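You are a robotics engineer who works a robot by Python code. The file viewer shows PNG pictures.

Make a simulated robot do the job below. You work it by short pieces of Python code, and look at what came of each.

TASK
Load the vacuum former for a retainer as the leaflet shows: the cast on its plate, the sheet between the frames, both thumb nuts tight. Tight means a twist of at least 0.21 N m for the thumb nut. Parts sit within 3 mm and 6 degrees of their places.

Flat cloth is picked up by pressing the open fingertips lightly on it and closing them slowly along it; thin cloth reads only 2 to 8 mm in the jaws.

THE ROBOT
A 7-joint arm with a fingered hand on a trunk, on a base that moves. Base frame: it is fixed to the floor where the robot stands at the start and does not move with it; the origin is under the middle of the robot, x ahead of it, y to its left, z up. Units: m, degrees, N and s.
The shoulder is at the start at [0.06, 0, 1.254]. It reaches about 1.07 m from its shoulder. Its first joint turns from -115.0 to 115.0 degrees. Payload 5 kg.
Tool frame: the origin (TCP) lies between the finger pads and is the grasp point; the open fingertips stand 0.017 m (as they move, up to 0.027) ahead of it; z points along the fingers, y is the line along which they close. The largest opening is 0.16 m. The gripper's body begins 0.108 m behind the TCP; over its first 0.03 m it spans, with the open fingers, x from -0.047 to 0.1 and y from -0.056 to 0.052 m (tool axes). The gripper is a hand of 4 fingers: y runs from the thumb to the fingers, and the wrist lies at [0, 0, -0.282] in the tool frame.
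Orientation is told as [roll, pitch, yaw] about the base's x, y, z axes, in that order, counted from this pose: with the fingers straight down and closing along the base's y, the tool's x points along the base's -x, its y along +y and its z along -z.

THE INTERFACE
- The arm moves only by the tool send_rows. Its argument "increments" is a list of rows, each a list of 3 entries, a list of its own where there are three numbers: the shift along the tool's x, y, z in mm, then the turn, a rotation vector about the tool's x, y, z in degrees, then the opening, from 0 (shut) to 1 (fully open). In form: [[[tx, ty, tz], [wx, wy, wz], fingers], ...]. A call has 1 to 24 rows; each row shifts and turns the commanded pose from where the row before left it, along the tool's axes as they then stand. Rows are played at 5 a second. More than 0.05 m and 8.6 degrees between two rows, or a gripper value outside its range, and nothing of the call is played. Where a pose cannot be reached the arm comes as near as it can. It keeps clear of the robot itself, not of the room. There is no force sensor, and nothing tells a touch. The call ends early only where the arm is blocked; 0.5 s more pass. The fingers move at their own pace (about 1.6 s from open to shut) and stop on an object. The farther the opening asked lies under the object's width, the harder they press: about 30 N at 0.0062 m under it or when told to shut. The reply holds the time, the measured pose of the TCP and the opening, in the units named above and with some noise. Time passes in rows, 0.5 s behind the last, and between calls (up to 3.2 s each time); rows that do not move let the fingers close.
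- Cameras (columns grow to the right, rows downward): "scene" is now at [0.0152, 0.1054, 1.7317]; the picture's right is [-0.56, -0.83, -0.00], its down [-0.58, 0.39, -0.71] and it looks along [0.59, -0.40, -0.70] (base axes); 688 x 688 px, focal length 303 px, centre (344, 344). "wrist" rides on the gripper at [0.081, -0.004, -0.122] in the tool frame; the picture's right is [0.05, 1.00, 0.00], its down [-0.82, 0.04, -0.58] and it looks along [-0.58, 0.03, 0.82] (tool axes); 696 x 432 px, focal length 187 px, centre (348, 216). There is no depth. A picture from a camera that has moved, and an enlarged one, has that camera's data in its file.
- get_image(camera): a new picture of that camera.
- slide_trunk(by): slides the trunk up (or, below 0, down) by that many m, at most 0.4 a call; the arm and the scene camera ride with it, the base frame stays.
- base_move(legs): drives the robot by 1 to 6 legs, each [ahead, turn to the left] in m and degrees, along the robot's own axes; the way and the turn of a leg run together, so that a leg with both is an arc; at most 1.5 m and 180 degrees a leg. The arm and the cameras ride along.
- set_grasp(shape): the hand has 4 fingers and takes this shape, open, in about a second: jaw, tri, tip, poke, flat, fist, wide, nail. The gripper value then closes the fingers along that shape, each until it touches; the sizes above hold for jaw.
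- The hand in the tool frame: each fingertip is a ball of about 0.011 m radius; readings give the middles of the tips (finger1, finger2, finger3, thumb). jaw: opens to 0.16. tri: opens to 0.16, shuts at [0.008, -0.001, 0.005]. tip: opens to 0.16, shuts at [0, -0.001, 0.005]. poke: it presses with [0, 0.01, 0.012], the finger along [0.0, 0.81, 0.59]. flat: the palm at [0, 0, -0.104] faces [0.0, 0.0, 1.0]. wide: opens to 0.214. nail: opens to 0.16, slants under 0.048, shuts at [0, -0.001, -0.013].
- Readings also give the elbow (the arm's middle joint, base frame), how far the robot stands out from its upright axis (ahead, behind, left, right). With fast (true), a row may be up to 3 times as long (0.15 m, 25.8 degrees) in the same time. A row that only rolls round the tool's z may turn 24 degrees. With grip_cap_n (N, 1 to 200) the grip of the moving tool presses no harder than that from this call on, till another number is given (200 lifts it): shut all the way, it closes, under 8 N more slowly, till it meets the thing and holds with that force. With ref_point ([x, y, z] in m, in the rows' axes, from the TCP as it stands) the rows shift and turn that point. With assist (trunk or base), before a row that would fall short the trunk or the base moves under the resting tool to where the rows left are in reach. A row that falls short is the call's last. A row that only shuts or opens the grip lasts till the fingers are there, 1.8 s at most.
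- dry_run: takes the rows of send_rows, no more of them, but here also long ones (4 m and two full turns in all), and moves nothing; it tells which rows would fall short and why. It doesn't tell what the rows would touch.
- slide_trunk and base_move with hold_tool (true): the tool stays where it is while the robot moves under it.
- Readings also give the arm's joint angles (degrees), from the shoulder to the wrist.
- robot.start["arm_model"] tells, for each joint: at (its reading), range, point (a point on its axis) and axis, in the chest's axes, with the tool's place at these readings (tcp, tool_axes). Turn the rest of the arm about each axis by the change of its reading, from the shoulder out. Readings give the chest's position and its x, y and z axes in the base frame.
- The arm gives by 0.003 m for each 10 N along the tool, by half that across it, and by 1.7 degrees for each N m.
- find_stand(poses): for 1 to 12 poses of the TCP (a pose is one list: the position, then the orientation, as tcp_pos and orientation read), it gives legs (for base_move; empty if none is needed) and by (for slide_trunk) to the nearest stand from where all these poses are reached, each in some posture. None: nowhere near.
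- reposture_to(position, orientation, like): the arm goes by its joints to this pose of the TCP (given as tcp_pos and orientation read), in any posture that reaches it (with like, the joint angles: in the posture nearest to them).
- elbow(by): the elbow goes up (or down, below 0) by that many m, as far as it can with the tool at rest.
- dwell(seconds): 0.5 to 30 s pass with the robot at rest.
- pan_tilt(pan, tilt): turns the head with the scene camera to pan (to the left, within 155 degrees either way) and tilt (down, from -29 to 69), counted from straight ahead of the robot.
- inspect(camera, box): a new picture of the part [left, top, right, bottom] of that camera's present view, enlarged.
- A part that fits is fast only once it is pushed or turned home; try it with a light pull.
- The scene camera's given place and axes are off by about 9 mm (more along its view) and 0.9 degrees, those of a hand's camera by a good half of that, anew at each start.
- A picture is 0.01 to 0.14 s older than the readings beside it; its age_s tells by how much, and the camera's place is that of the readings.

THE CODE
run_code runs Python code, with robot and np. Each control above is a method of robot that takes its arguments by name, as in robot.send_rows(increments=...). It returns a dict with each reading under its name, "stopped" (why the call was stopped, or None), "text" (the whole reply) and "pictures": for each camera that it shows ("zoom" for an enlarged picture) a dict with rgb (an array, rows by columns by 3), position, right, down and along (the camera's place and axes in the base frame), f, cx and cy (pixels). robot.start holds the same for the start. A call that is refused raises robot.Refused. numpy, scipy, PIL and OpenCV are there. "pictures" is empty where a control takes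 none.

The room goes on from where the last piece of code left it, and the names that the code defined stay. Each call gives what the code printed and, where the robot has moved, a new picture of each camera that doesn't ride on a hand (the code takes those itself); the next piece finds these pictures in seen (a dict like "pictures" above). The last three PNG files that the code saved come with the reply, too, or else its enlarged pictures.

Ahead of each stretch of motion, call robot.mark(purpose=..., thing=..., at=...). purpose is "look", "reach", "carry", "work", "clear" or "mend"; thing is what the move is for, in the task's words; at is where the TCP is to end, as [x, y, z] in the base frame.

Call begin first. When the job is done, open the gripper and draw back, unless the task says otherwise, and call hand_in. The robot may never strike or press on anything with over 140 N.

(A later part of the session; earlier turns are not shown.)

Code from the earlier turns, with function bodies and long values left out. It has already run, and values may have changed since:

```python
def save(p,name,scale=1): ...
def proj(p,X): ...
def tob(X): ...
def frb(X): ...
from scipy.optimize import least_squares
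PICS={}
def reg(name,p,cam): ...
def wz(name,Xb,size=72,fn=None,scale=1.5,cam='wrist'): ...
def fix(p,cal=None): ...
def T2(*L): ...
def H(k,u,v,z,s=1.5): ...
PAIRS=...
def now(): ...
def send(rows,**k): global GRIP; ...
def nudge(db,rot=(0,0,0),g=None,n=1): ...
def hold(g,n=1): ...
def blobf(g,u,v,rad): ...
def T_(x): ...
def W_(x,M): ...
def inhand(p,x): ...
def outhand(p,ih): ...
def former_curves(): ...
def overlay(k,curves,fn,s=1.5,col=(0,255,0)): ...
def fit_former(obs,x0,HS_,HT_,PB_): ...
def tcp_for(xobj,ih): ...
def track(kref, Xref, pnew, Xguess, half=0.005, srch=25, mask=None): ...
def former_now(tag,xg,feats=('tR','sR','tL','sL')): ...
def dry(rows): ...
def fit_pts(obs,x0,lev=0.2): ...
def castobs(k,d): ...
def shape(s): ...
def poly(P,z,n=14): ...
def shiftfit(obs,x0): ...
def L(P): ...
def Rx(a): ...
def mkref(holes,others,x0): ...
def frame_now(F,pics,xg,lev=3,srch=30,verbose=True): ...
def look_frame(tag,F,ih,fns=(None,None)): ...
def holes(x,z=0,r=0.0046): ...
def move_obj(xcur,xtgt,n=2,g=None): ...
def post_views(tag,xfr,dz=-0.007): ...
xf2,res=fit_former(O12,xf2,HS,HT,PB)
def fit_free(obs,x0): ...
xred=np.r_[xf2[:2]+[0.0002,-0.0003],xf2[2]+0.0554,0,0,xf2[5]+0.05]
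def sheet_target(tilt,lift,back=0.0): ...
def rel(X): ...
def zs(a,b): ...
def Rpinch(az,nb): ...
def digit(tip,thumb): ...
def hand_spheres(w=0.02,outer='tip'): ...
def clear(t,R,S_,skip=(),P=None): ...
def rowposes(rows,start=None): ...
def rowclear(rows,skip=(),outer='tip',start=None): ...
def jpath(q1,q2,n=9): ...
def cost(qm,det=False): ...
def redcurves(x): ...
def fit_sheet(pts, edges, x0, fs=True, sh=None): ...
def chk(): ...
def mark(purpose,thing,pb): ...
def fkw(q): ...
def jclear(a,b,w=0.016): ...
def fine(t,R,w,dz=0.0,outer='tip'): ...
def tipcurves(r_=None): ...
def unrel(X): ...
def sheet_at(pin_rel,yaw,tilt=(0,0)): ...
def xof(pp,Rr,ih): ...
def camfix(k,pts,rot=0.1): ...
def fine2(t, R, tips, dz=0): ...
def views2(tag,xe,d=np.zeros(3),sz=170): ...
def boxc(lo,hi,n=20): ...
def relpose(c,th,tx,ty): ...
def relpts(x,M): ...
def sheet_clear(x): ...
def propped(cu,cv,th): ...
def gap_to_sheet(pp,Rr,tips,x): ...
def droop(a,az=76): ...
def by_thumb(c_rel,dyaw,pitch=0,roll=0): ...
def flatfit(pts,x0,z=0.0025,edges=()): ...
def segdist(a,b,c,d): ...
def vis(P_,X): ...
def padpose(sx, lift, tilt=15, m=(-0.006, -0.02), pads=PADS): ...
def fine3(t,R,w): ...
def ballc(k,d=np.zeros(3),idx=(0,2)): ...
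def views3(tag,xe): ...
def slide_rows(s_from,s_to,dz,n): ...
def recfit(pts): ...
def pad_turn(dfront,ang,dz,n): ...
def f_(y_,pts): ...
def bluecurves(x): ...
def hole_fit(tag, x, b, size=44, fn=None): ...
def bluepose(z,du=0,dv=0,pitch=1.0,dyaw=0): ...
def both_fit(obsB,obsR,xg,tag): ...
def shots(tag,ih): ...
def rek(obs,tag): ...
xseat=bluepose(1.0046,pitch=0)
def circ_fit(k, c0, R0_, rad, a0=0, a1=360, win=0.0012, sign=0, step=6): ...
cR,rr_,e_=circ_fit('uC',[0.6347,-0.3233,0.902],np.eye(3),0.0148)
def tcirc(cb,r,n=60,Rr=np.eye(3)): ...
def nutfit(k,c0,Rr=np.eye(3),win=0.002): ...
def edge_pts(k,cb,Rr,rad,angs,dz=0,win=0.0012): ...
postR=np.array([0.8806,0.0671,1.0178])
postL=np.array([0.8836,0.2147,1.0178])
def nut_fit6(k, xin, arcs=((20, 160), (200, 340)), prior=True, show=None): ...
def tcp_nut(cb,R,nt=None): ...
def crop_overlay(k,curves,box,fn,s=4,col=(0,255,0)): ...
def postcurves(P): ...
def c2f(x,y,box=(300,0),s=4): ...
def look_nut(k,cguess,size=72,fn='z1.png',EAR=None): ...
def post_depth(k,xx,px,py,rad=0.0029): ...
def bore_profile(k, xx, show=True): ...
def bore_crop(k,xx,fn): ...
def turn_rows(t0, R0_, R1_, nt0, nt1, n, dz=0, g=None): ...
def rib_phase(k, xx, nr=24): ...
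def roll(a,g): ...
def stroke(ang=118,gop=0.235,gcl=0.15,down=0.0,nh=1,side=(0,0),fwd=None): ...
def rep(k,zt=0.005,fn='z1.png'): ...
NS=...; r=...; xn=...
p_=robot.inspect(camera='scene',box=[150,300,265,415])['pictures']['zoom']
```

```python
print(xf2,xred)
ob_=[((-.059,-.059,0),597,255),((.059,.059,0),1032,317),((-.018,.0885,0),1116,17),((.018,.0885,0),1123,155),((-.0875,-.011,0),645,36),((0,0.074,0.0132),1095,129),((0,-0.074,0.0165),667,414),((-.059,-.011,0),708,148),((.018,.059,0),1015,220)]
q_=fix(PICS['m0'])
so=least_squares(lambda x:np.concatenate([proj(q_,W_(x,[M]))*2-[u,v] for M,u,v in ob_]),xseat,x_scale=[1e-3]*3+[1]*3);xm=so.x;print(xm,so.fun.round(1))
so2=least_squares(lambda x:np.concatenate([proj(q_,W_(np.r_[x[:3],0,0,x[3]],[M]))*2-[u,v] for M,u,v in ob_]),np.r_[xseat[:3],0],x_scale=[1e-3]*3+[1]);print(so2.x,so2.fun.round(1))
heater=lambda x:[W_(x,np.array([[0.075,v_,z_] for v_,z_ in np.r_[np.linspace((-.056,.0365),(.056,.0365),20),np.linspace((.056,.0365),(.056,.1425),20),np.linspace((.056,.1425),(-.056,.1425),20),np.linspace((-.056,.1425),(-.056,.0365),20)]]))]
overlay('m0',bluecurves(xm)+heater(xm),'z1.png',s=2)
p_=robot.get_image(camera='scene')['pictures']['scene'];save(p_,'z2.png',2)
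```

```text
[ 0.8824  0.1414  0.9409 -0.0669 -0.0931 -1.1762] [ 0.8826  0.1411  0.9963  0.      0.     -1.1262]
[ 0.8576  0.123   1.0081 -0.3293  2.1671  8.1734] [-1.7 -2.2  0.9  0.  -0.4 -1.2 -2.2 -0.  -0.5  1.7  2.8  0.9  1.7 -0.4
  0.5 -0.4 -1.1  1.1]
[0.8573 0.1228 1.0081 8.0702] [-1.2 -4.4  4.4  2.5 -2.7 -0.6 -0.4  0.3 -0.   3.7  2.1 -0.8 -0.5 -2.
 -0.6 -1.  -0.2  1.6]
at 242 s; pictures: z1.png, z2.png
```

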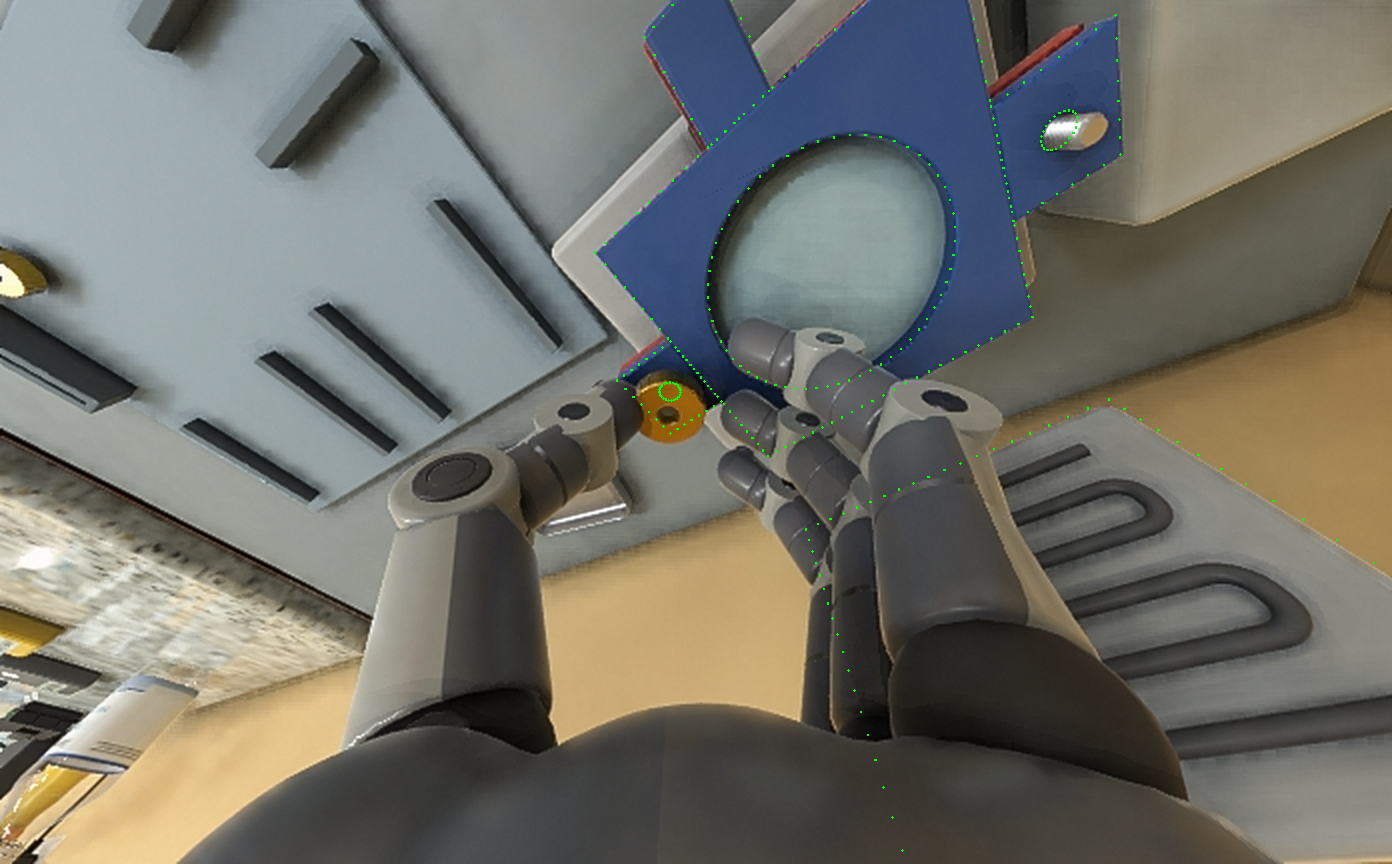

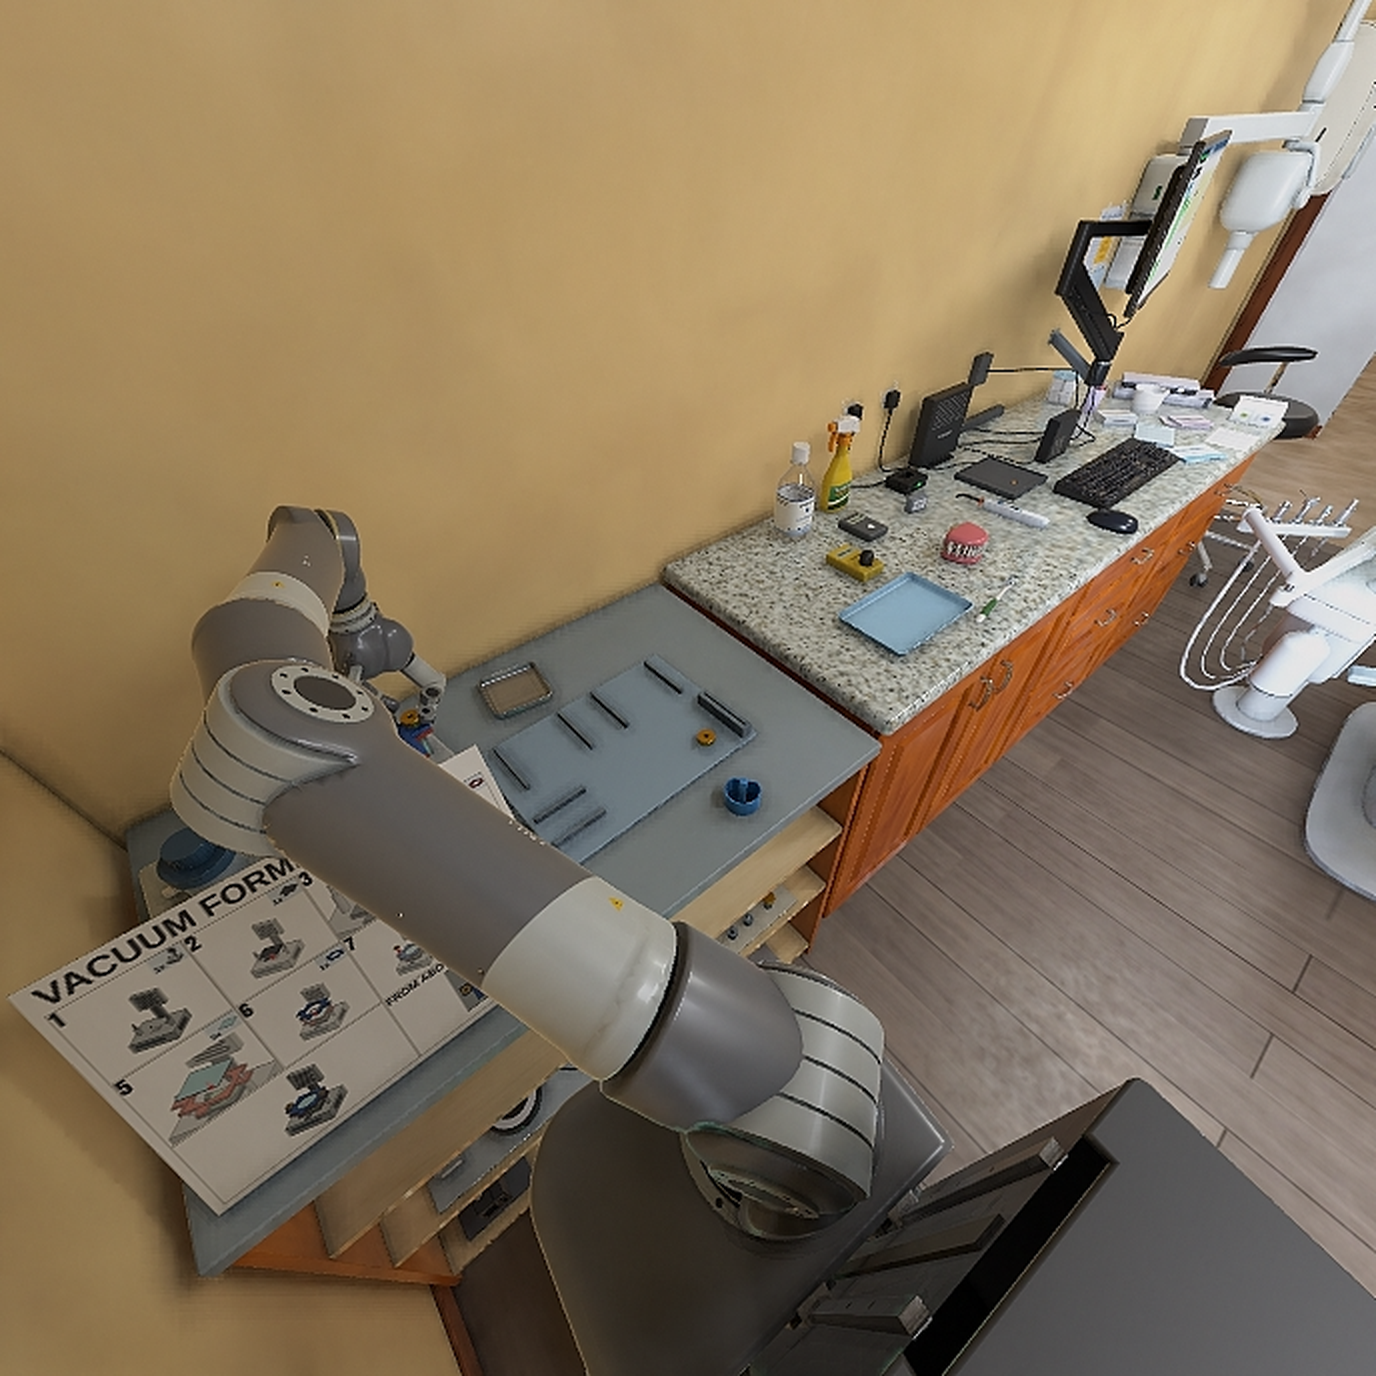

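```python
print('nutR predicted',proj(q_,frb(cR))*2)
print('nut by scene',H('m0s',495,520,1.021),'by wrist',tob(W_(xm,[[0,-0.074,0.0165]])))
print('T2',T2(('m0s',495,520),('m0',667*.75,414*.75)))
for k_,uv in(('n12w',(320,262)),('n17w',(348,276))): print(k_,'rail end',H(k_,*uv,0.892))
for k_,uv in(('n12w',(178,64)),('n17w',(203,92))): print(k_,'rail end2',H(k_,*uv,0.896))
t_,R_=now();Sx_=hand_spheres(0.024,0.02);Xb_=tob(t_+Sx_[:,:3]@R_.T)
Rm_,tm_=T_(np.r_[xm[:3],0,0,xm[5]]);Xr_=(Xb_-tm_)@Rm_
lo_,hi_=np.array([0.074,-.056,.0365]),np.array([0.11,.056,.1425]);dd_=np.linalg.norm(np.maximum(np.maximum(lo_-Xr_,Xr_-hi_),0),axis=1)-Sx_[:,3]
for i in np.argsort(dd_)[:5]: print(Sx_[i],round(dd_[i]*1e3,1))
print([ (round(a[0][0],4),round(a[0][1],4),a[1]) for a in PAIRS[-6:]])
wz('m2',tob(W_(xm,[[0,-0.074,0.012]]))[0],size=72,fn='z1.png')
wz('m3',tob(W_(xm,[[0,0.07,0.0]]))[0],size=110,fn='z2.png')
wz('m4',tob(W_(xm,[[-0.06,-0.02,-0.02]]))[0],size=130,fn='z3.png')
```

```text
nutR predicted [ -9.4745 269.1604]
nut by scene [0.873  0.0491 1.021 ] by wrist [[0.8687 0.0499 1.0248]]
T2 (array([0.8683, 0.0495, 1.0252]), [0.1, 0.1])
n12w rail end [ 0.8483 -0.0459  0.892 ]
n17w rail end [ 0.8498 -0.0464  0.892 ]
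n12w rail end2 [ 0.7453 -0.0411  0.896 ]
n17w rail end2 [ 0.7459 -0.0422  0.896 ]
[-0.03    0.0467 -0.0523  0.012 ] 2.4
[-0.03    0.0428 -0.0698  0.012 ] 5.0
[-0.03    0.0418 -0.0402  0.012 ] 5.4
[-0.03    0.0389 -0.0874  0.012 ] 7.7
[-0.03    0.037  -0.0281  0.012 ] 8.5
[(np.float64(0.8451), np.float64(-0.2566), [0.1, 0.2, -54.1]), (np.float64(0.8454), np.float64(-0.2566), [-0.1, 0.3, -54.5]), (np.float64(0.845), np.float64(-0.2566), [0.1, 0.0, -54.7]), (np.float64(0.8448), np.float64(-0.2562), [-0.1, 0.1, -54.6]), (np.float64(0.8453), np.float64(-0.2557), [0.3, 0.2, -54.5]), (np.float64(0.8358), np.float64(-0.261), [-0.2, -1.4, -52.4])]
at 242 s; pictures: z1.png, z2.png, z3.png
```

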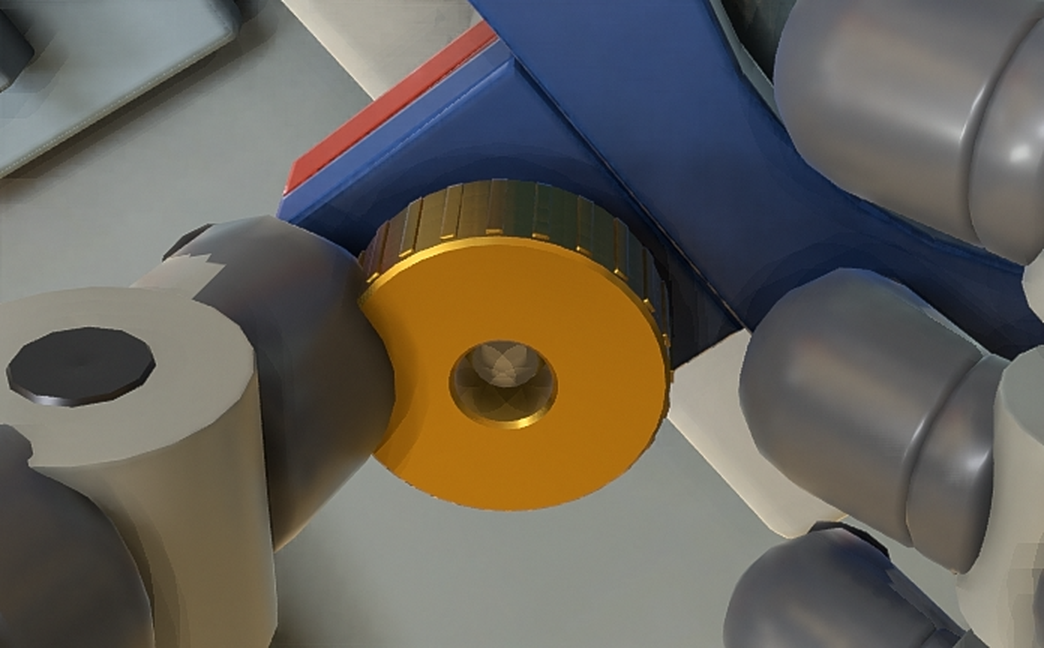

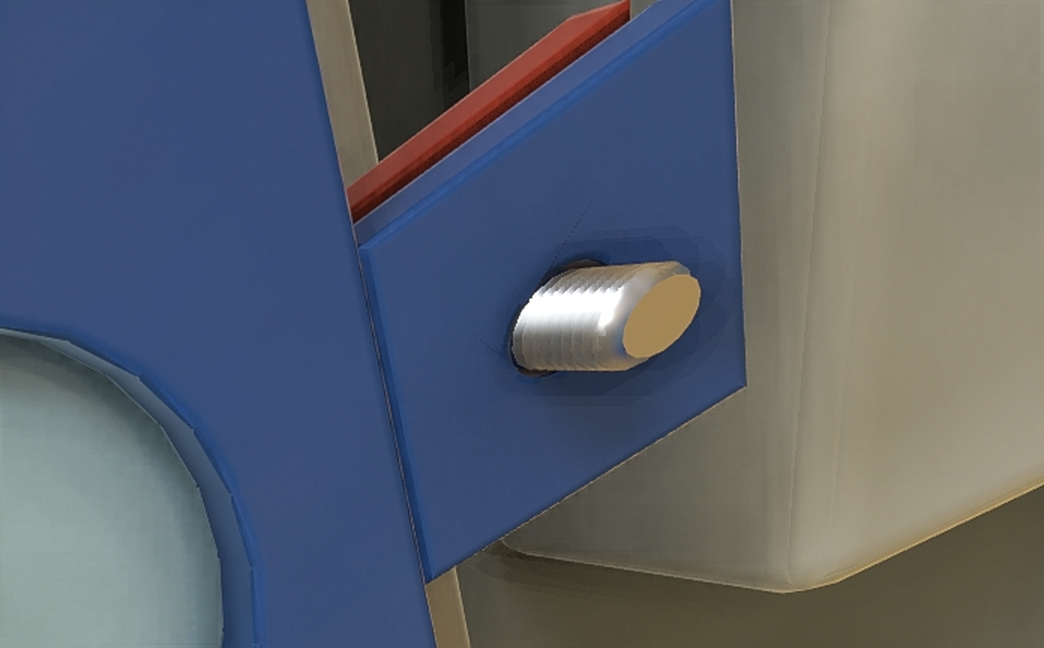

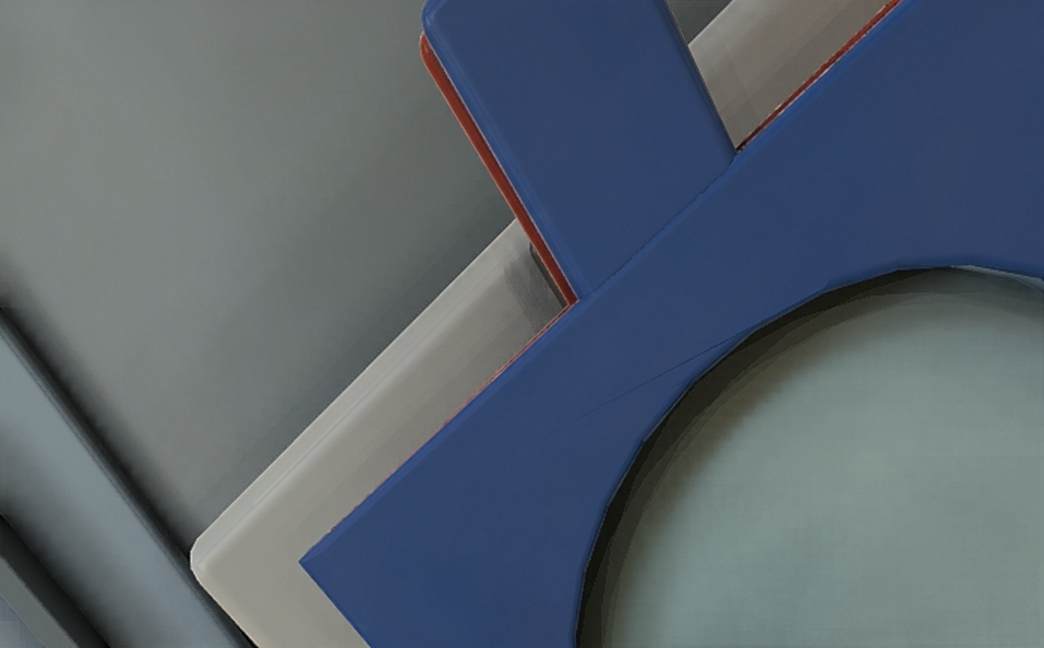

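```python
mark('mend','thumb nut',[0.866,0.051,1.029])
r=send(nudge([-1.5,-1.8,0.6])+nudge([-3,-3.5,0.8])+nudge([-3,-3.5,0.6])+nudge([-2.5,-3,0.3])+nudge([-2,-2.2,0.2])+nudge([-1,-1,0]))
print(r['robot x, y, heading'],r['chest position'],r['chest axes'])
p_=robot.get_image(camera='wrist')['pictures']['wrist'];reg('m5',p_,'w')
xm2=np.r_[xm[:3]+[-0.004,0,-0.003],0,0,xm[5]]
overlay('m5',bluecurves(xm2)+heater(xm2),'z1.png',s=2)
```

```text
t 244.0 tcp_b [0.866  0.0464 1.026 ] ori [0.0, 0.1, -54.3] w 0.0225 q [-37.2, 59.0, -56.4, 67.0, -105.7, -91.3, 129.2] elb [0.49 0.16 1.37] chz 1.193 stop None
 actual [0.865  0.0475 1.0266] [  0.04   0.3  -33.08] tips [[0.03, 0.0216, 0.0062], [0.0, 0.0243, 0.0068], [-0.0299, 0.0227, 0.007], [0.0, -0.0209, 0.0033]]
[0.1164, -0.029, -27.5] [0.1201, -0.0301, 1.193] [[0.8884, -0.4591, 0.0], [0.4591, 0.8884, 0.0008], [-0.0004, -0.0007, 1.0]]
at 244 s; pictures: scene, z1.png
```

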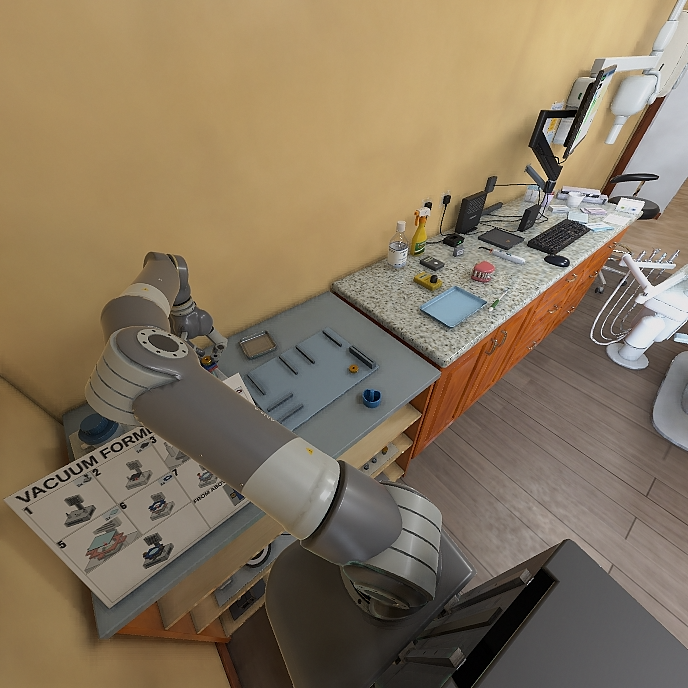

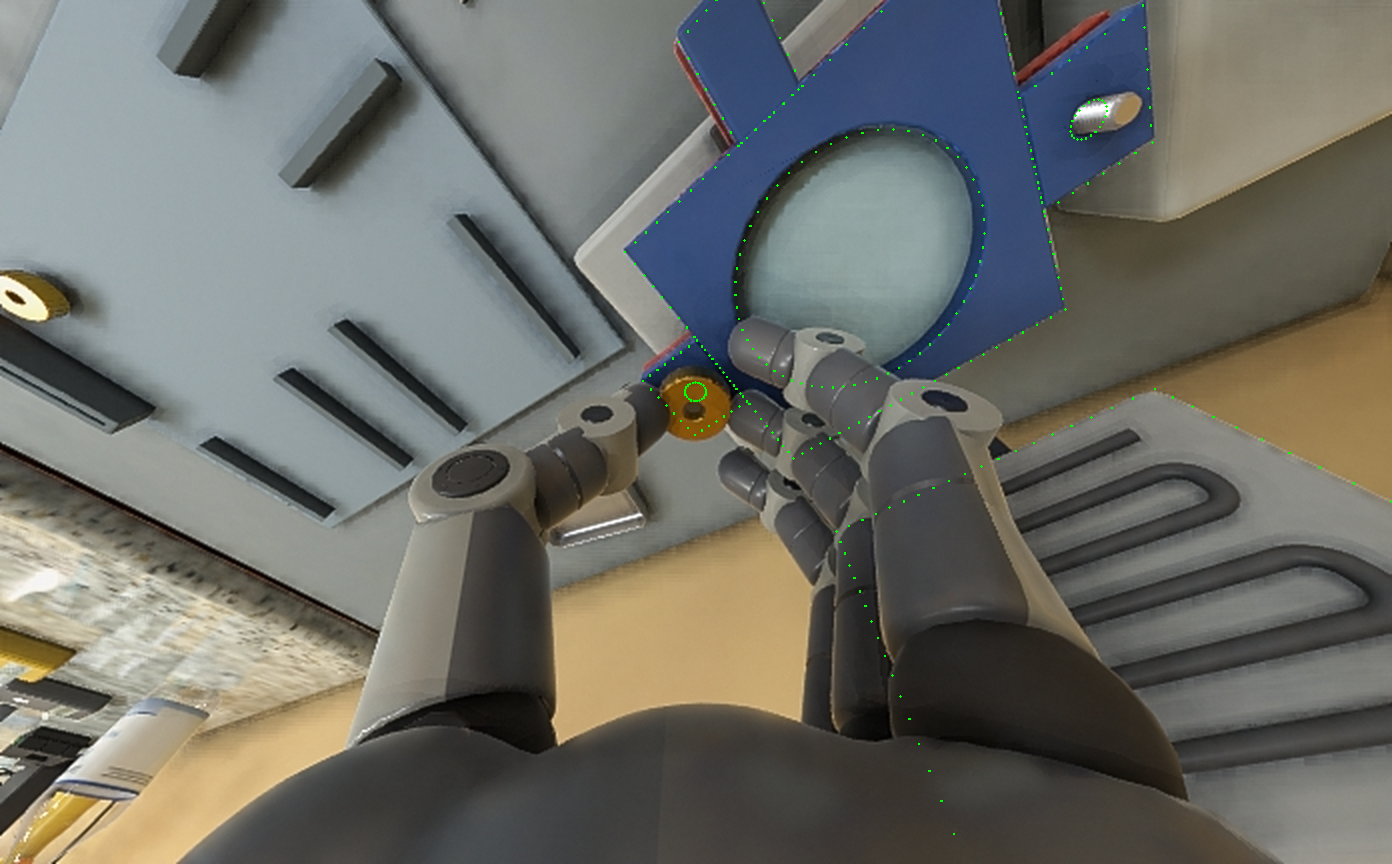

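```python
ob_=[((-.059,-.059,0),625,250),((.059,.059,0),1064,309),((-.018,.0885,0),1144,2),((.018,.0885,0),1153,141),((-.0875,-.011,0),677,34),((0,0.074,0.0132),1127,106),((0,-0.074,0.0165),694,411),((-.059,-.011,0),737,143),((.018,.059,0),1046,208)]
q_=fix(PICS['m5'])
so=least_squares(lambda x:np.concatenate([proj(q_,W_(x,[M]))*2-[u,v] for M,u,v in ob_]),xm2,x_scale=[1e-3]*3+[1]*3);print(so.x,so.fun.round(1))
so2=least_squares(lambda x:np.concatenate([proj(q_,W_(np.r_[x[:3],0,0,x[3]],[M]))*2-[u,v] for M,u,v in ob_]),np.r_[xm2[:3],8],x_scale=[1e-3]*3+[1]);print(so2.x,so2.fun.round(1))
xB2=np.r_[so2.x[:3],0,0,so2.x[3]]
cg_=H('m5',694*.75,411*.75,1.0215);xn=look_nut('m6',cg_);print([(float(a),float(b)) for a,b in bore_profile('m6',xn)]);bore_crop('m6',xn,'z2.png')
p_=robot.inspect(camera='scene',box=[185,335,243,393])['pictures']['zoom'];reg('m6s',p_,'s');save(p_,'z3.png',1.5)
```

```text
[ 0.8524  0.123   1.0054 -0.4241 -0.228   8.0504] [-1.8 -1.3  1.5 -1.5 -1.8 -1.  -1.1 -1.9  0.3  1.8  4.2  4.1  0.1 -0.4
  0.3 -1.7 -2.   0.7]
[0.8524 0.123  1.005  8.0702] [-1.6 -1.4  1.  -1.6 -1.  -1.4 -0.7 -1.9  0.1  2.4  4.   4.6 -0.1 -1.4
 -0.  -1.4 -2.3  0.7]
m6 nut [0.863  0.0495 1.0217 0.9832 0.2268] 0.045 in tool [0.0028 0.0006 0.0049]
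[(-2.3, -0.088), (0.9, -0.064), (3.1, 0.155), (4.4, 0.022), (4.7, 0.024), (6.6, -0.026), (9.8, -0.066)]
at 244 s; pictures: z1.png, z2.png, z3.png
```

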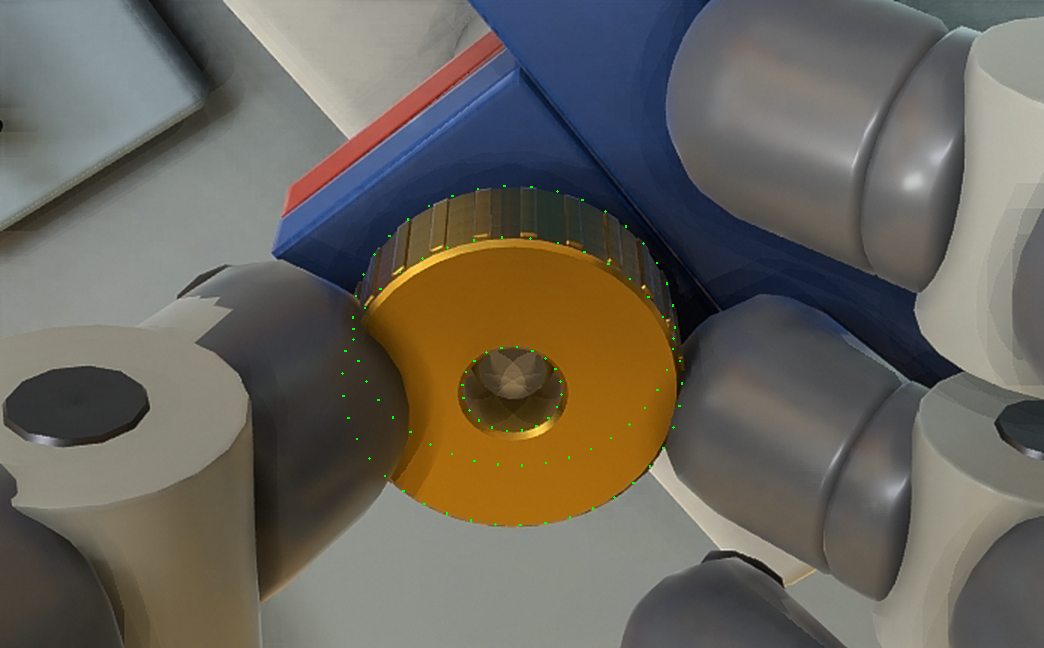

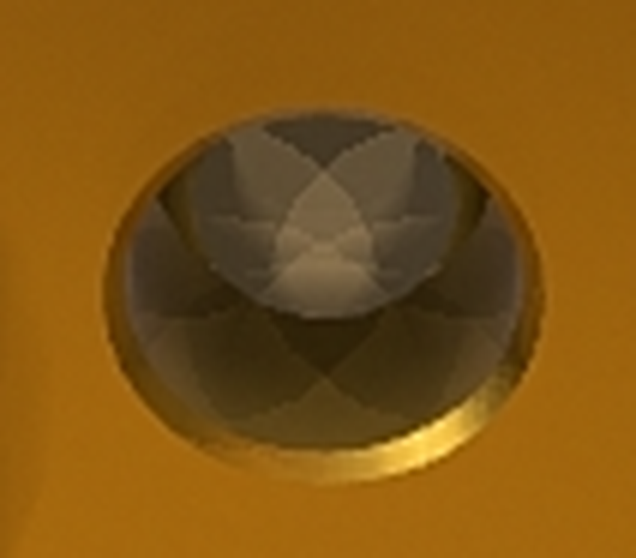

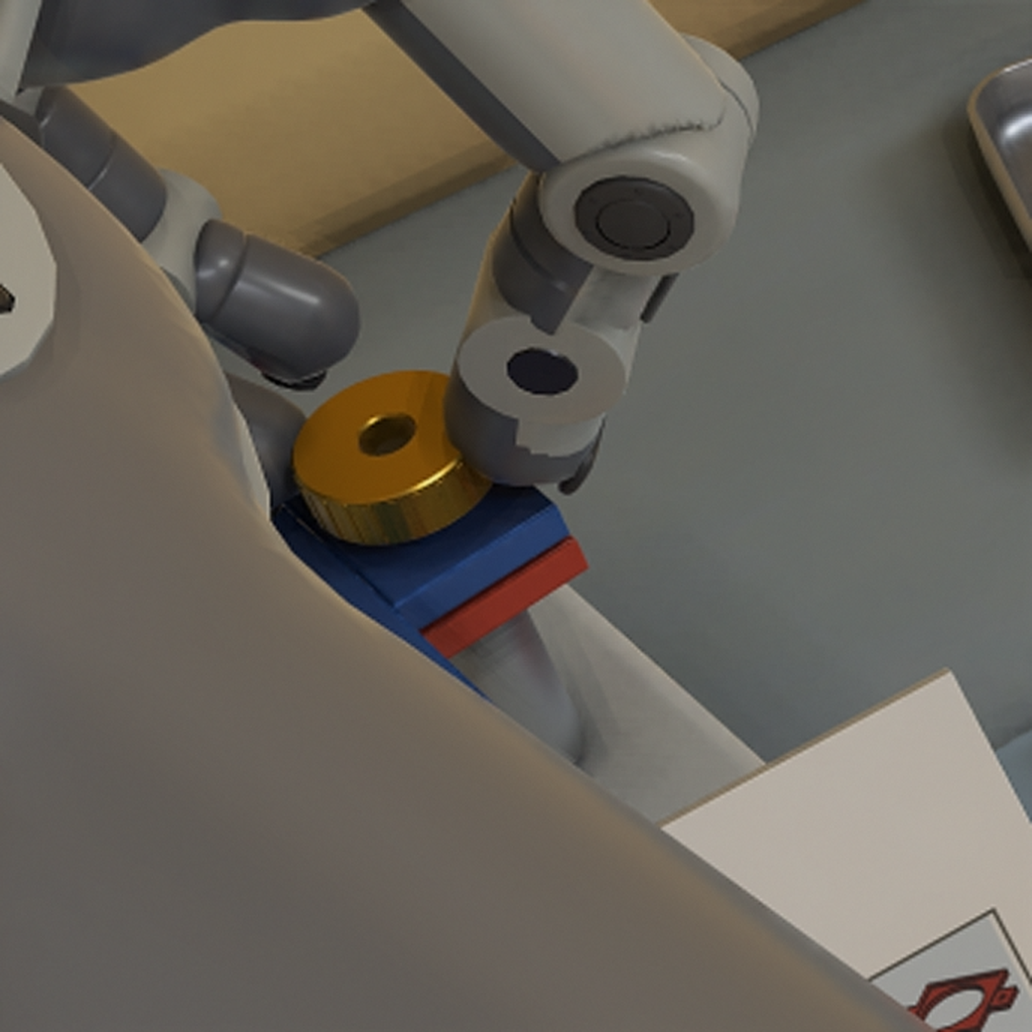

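```python
r=send(nudge([-2.5,-2,0])+nudge([-2,-1.5,0.5],g=0.26)+hold(0.26,1))
print(r['robot x, y, heading'],r['chest position'],r['chest axes'])
xn=look_nut('m7',np.array([0.863,0.0495,1.0217]));print([(float(a),float(b)) for a,b in bore_profile('m7',xn)])
p_=robot.inspect(camera='scene',box=[185,335,243,393])['pictures']['zoom'];reg('m7s',p_,'s');save(p_,'z3.png',1.5)
p_=robot.get_image(camera='wrist')['pictures']['wrist'];reg('m8',p_,'w');overlay('m8',bluecurves(xB2)+heater(xB2),'z2.png',s=2)
```

```text
t 245.1 tcp_b [0.8626 0.0498 1.0291] ori [0.0, 0.1, -54.1] w 0.0421 q [-37.7, 58.6, -56.6, 67.7, -105.8, -91.1, 128.8] elb [0.49 0.16 1.38] chz 1.1942 stop None
 actual [0.8613 0.0503 1.0282] [ -0.01   0.22 -32.95] tips [[0.0301, 0.031, 0.0062], [-0.0005, 0.0321, 0.0053], [-0.031, 0.0322, 0.0071], [0.0002, -0.0297, 0.0022]]
[0.1163, -0.0289, -27.5] [0.1199, -0.0292, 1.1942] [[0.8887, -0.4585, 0.0], [0.4585, 0.8887, -0.0002], [0.0001, 0.0001, 1.0]]
m7 nut [0.8617 0.0492 1.0215 0.1212 0.4492] 0.044 in tool [-0.001  -0.0007  0.0067]
[(-2.5, -0.099), (0.5, -0.057), (3.0, 0.149), (4.5, 0.025), (6.1, -0.016), (9.4, -0.06), (11.6, 0.057)]
at 245 s; pictures: scene, z1.png, z3.png, z2.png
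```

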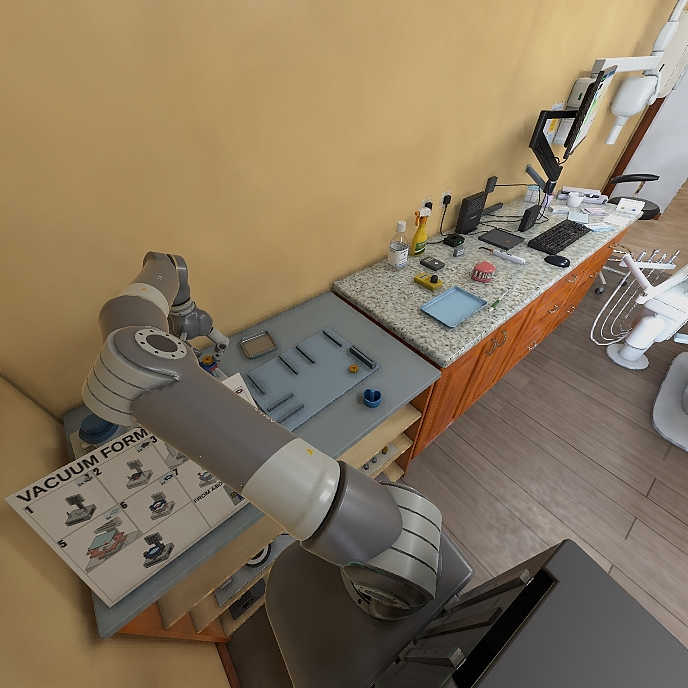

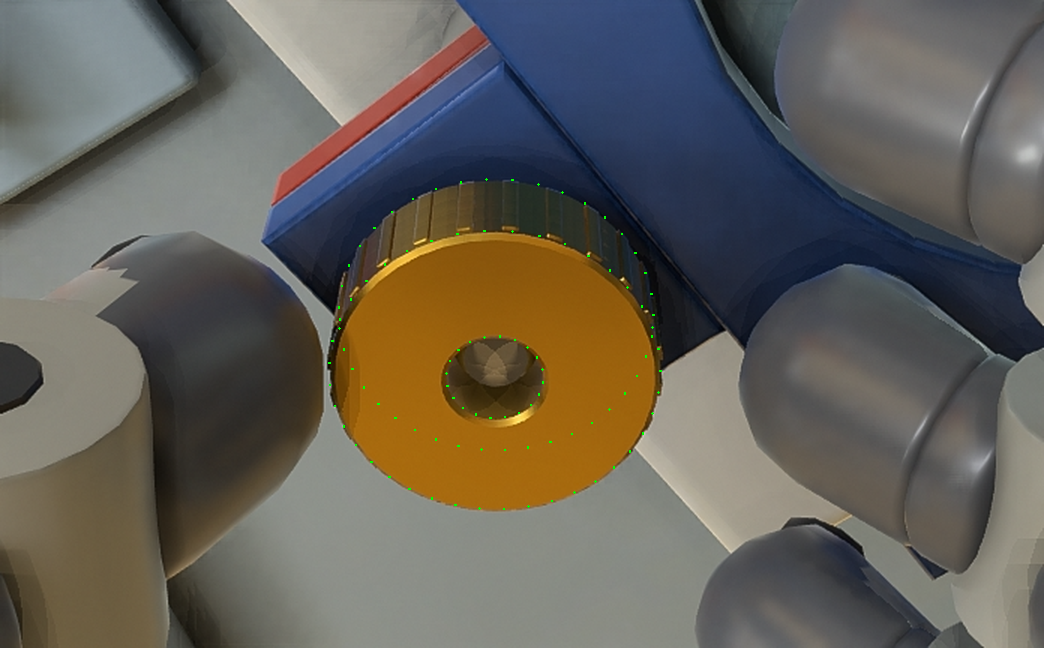

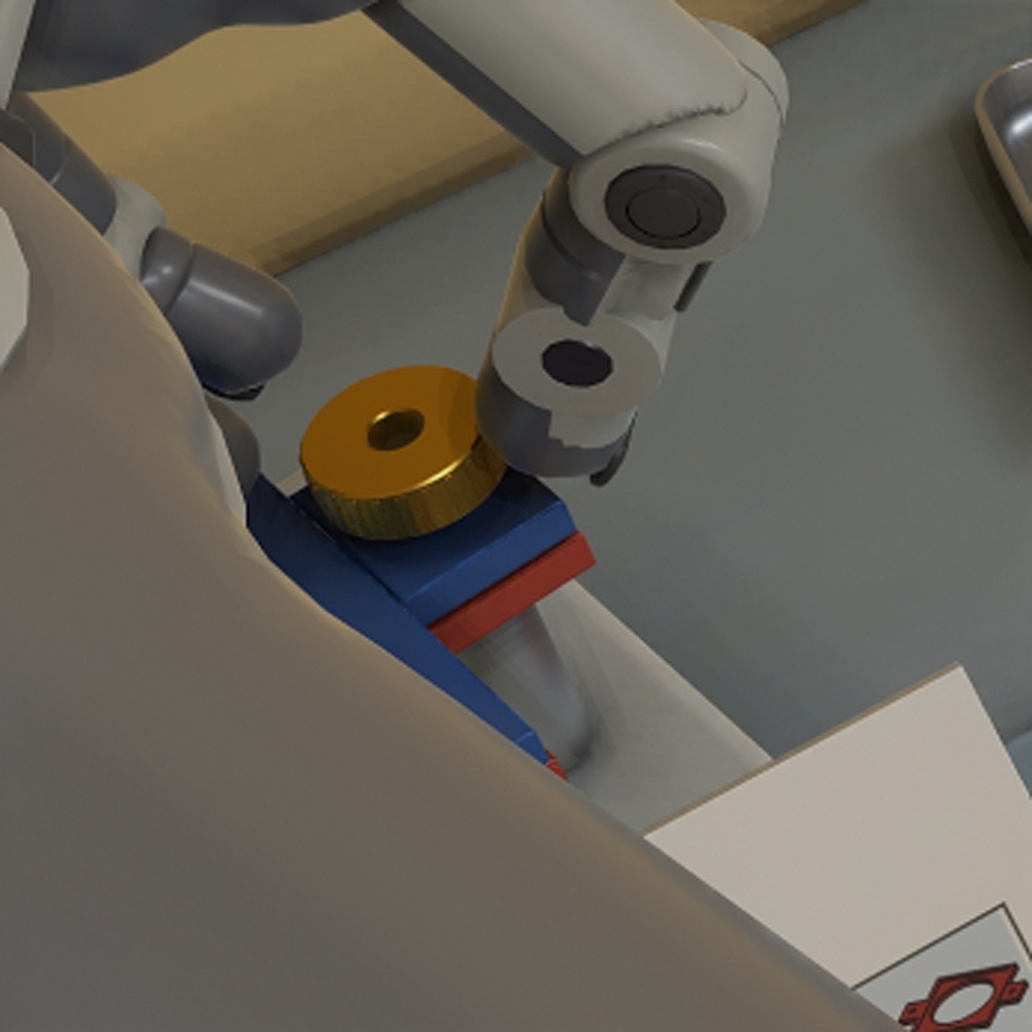

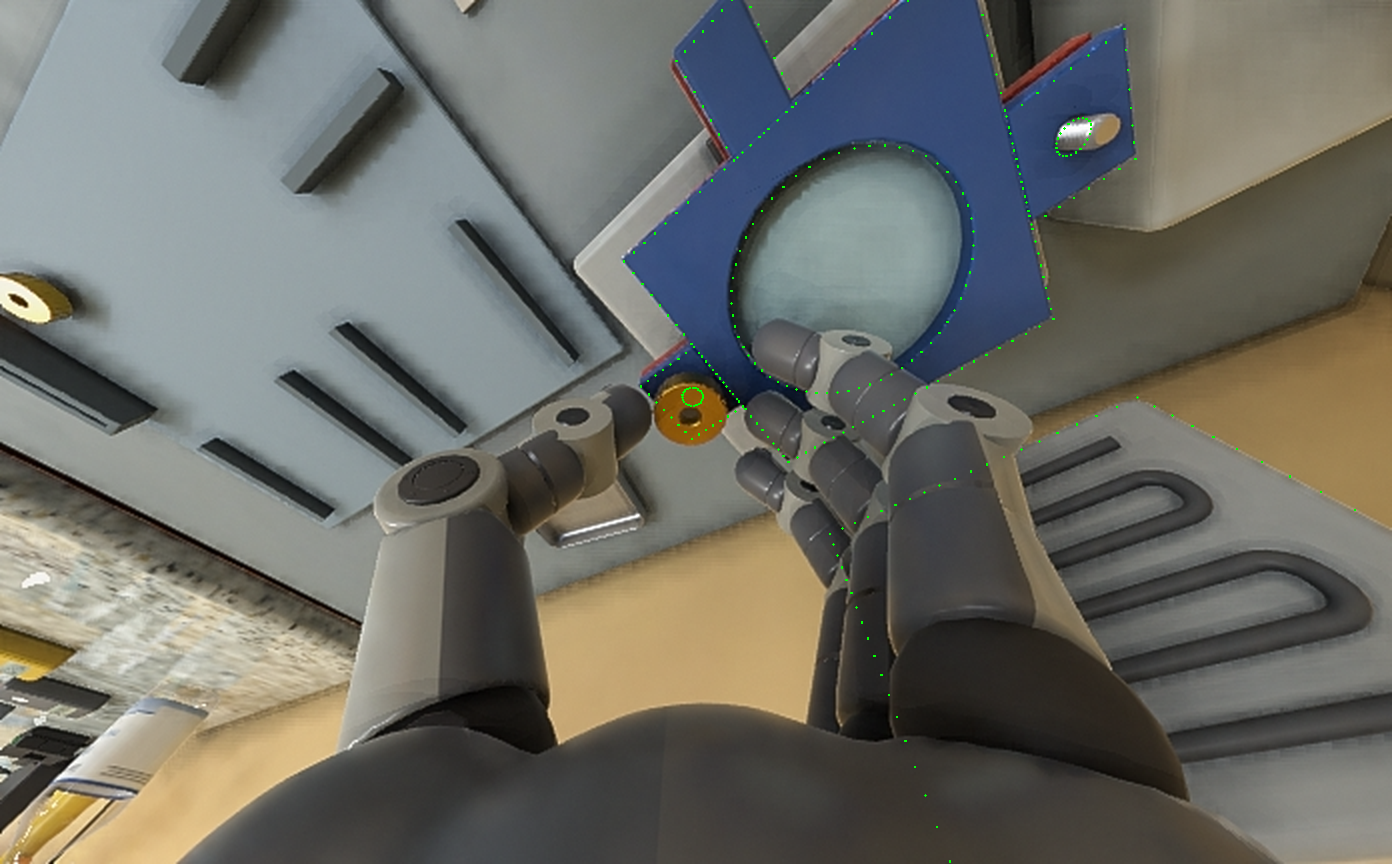

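```python
mark('work','thumb nut',[0.862,0.0495,1.0297])
rows=[[[-0.8,-0.7,-1.5],[0,0,-4],0.26]]+roll([-14,-20,-22,-22,-20,-15,-8],0.26)
r=send(rows)
xn=look_nut('m9',np.array([0.862,0.0495,1.0217]));print([(float(a),float(b)) for a,b in bore_profile('m9',xn)])
p_=robot.get_image(camera='wrist')['pictures']['wrist'];reg('m10',p_,'w');overlay('m10',bluecurves(xB2)+heater(xB2),'z2.png',s=2)
wz('m11',tob(W_(xB2,[[0,-0.05,-0.05]]))[0],size=110,fn='z3.png')
```

```text
t 247.2 tcp_b [0.8634 0.0474 1.0298] ori [0.4, 0.0, 70.8] w 0.0412 q [-33.6, 54.7, -46.8, 67.0, -116.0, -87.5, 6.6] elb [0.49 0.14 1.39] chz 1.1941 stop None
 actual [0.8644 0.0486 1.0305] [ 0.33 -0.02 91.96] tips [[0.0301, 0.031, 0.0062], [-0.0005, 0.0321, 0.0053], [-0.031, 0.0322, 0.0071], [-0.0003, -0.0326, 0.0047]]
m9 nut [ 0.8634  0.049   1.0221 -0.0813  0.2363] 0.038 in tool [-0.0005  0.001   0.0084]
[(-2.4, -0.138), (0.8, -0.072), (3.1, 0.155), (4.4, 0.025), (4.7, 0.025), (6.1, -0.02), (9.3, -0.062), (11.6, 0.026)]
at 247 s; pictures: scene, z1.png, z2.png, z3.png
```

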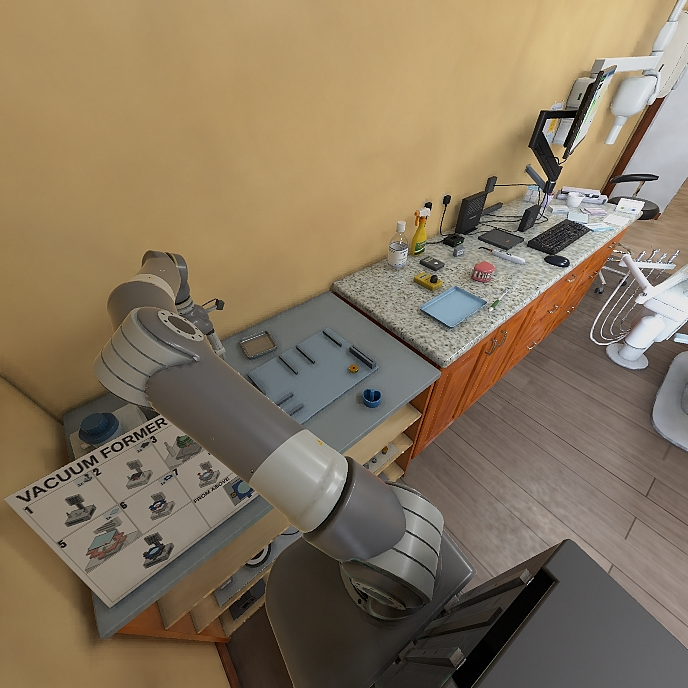

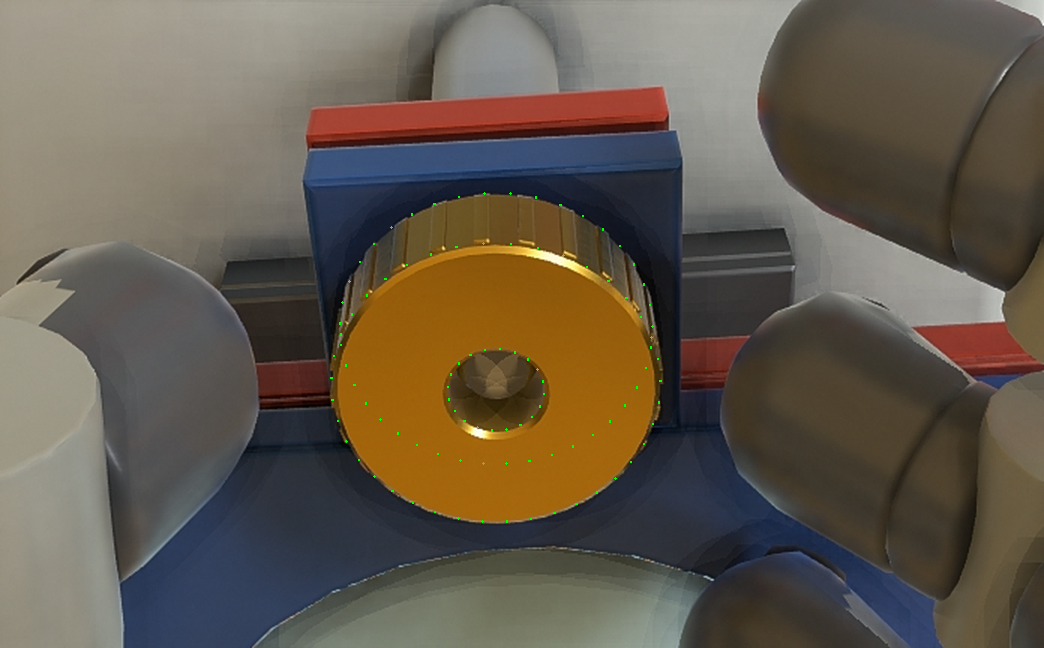

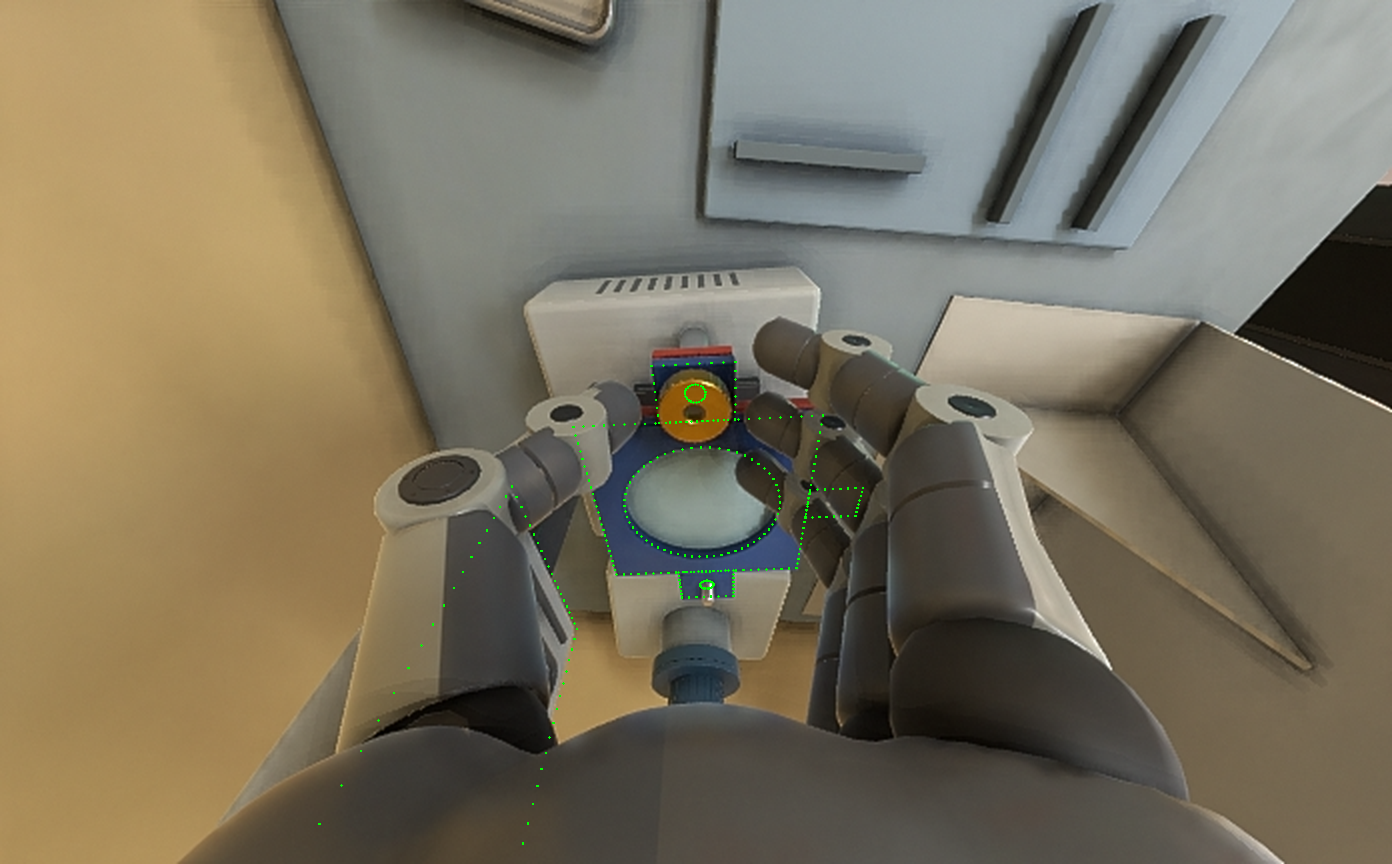

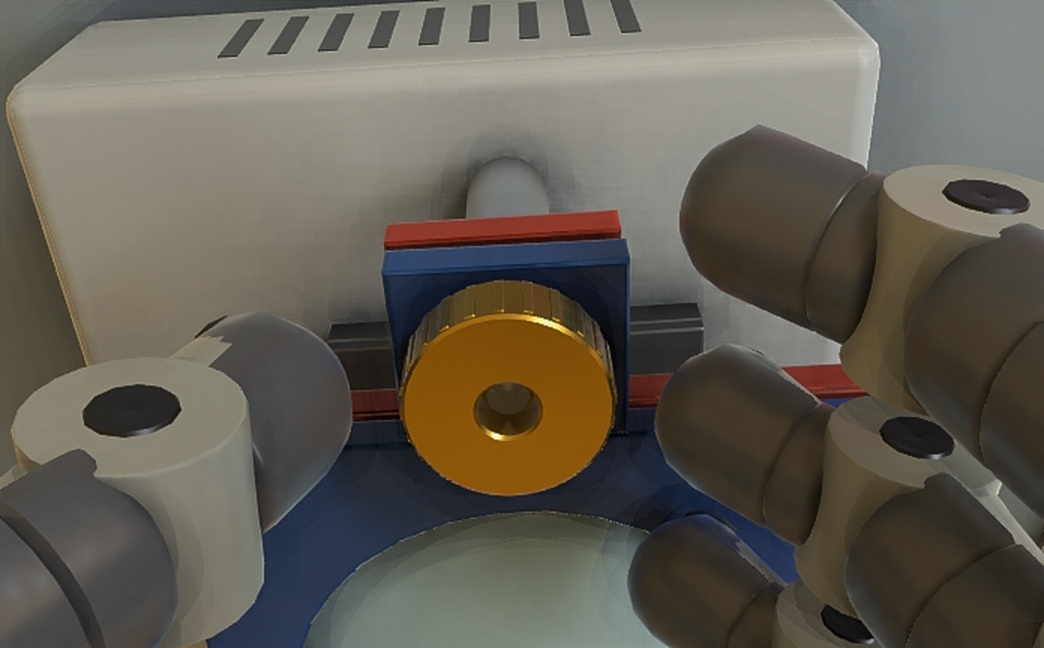

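```python
x7=nut_fit6('m7',np.array([0.8617,0.0492,1.0215,0,0]))[0];x9_=xn.copy()
for k_,xx_ in(('m7',x7),('m9',x9_)):
    p_=PICS[k_];p_.setdefault('pos0',np.array(p_['position']));p_['position']=np.array(p_['position'])+frb(np.array([0.8627,0.0495,1.0209])-xx_[:3])
crop_overlay('m7',[],(230,0,560,270),'z1.png',s=5);crop_overlay('m9',[],(560,60,740,210),'z2.png',s=8)
crop_overlay('n13',[],(260,0,590,270),'z3.png',s=5)
```

```text
at 247 s; pictures: z1.png, z2.png, z3.png
```

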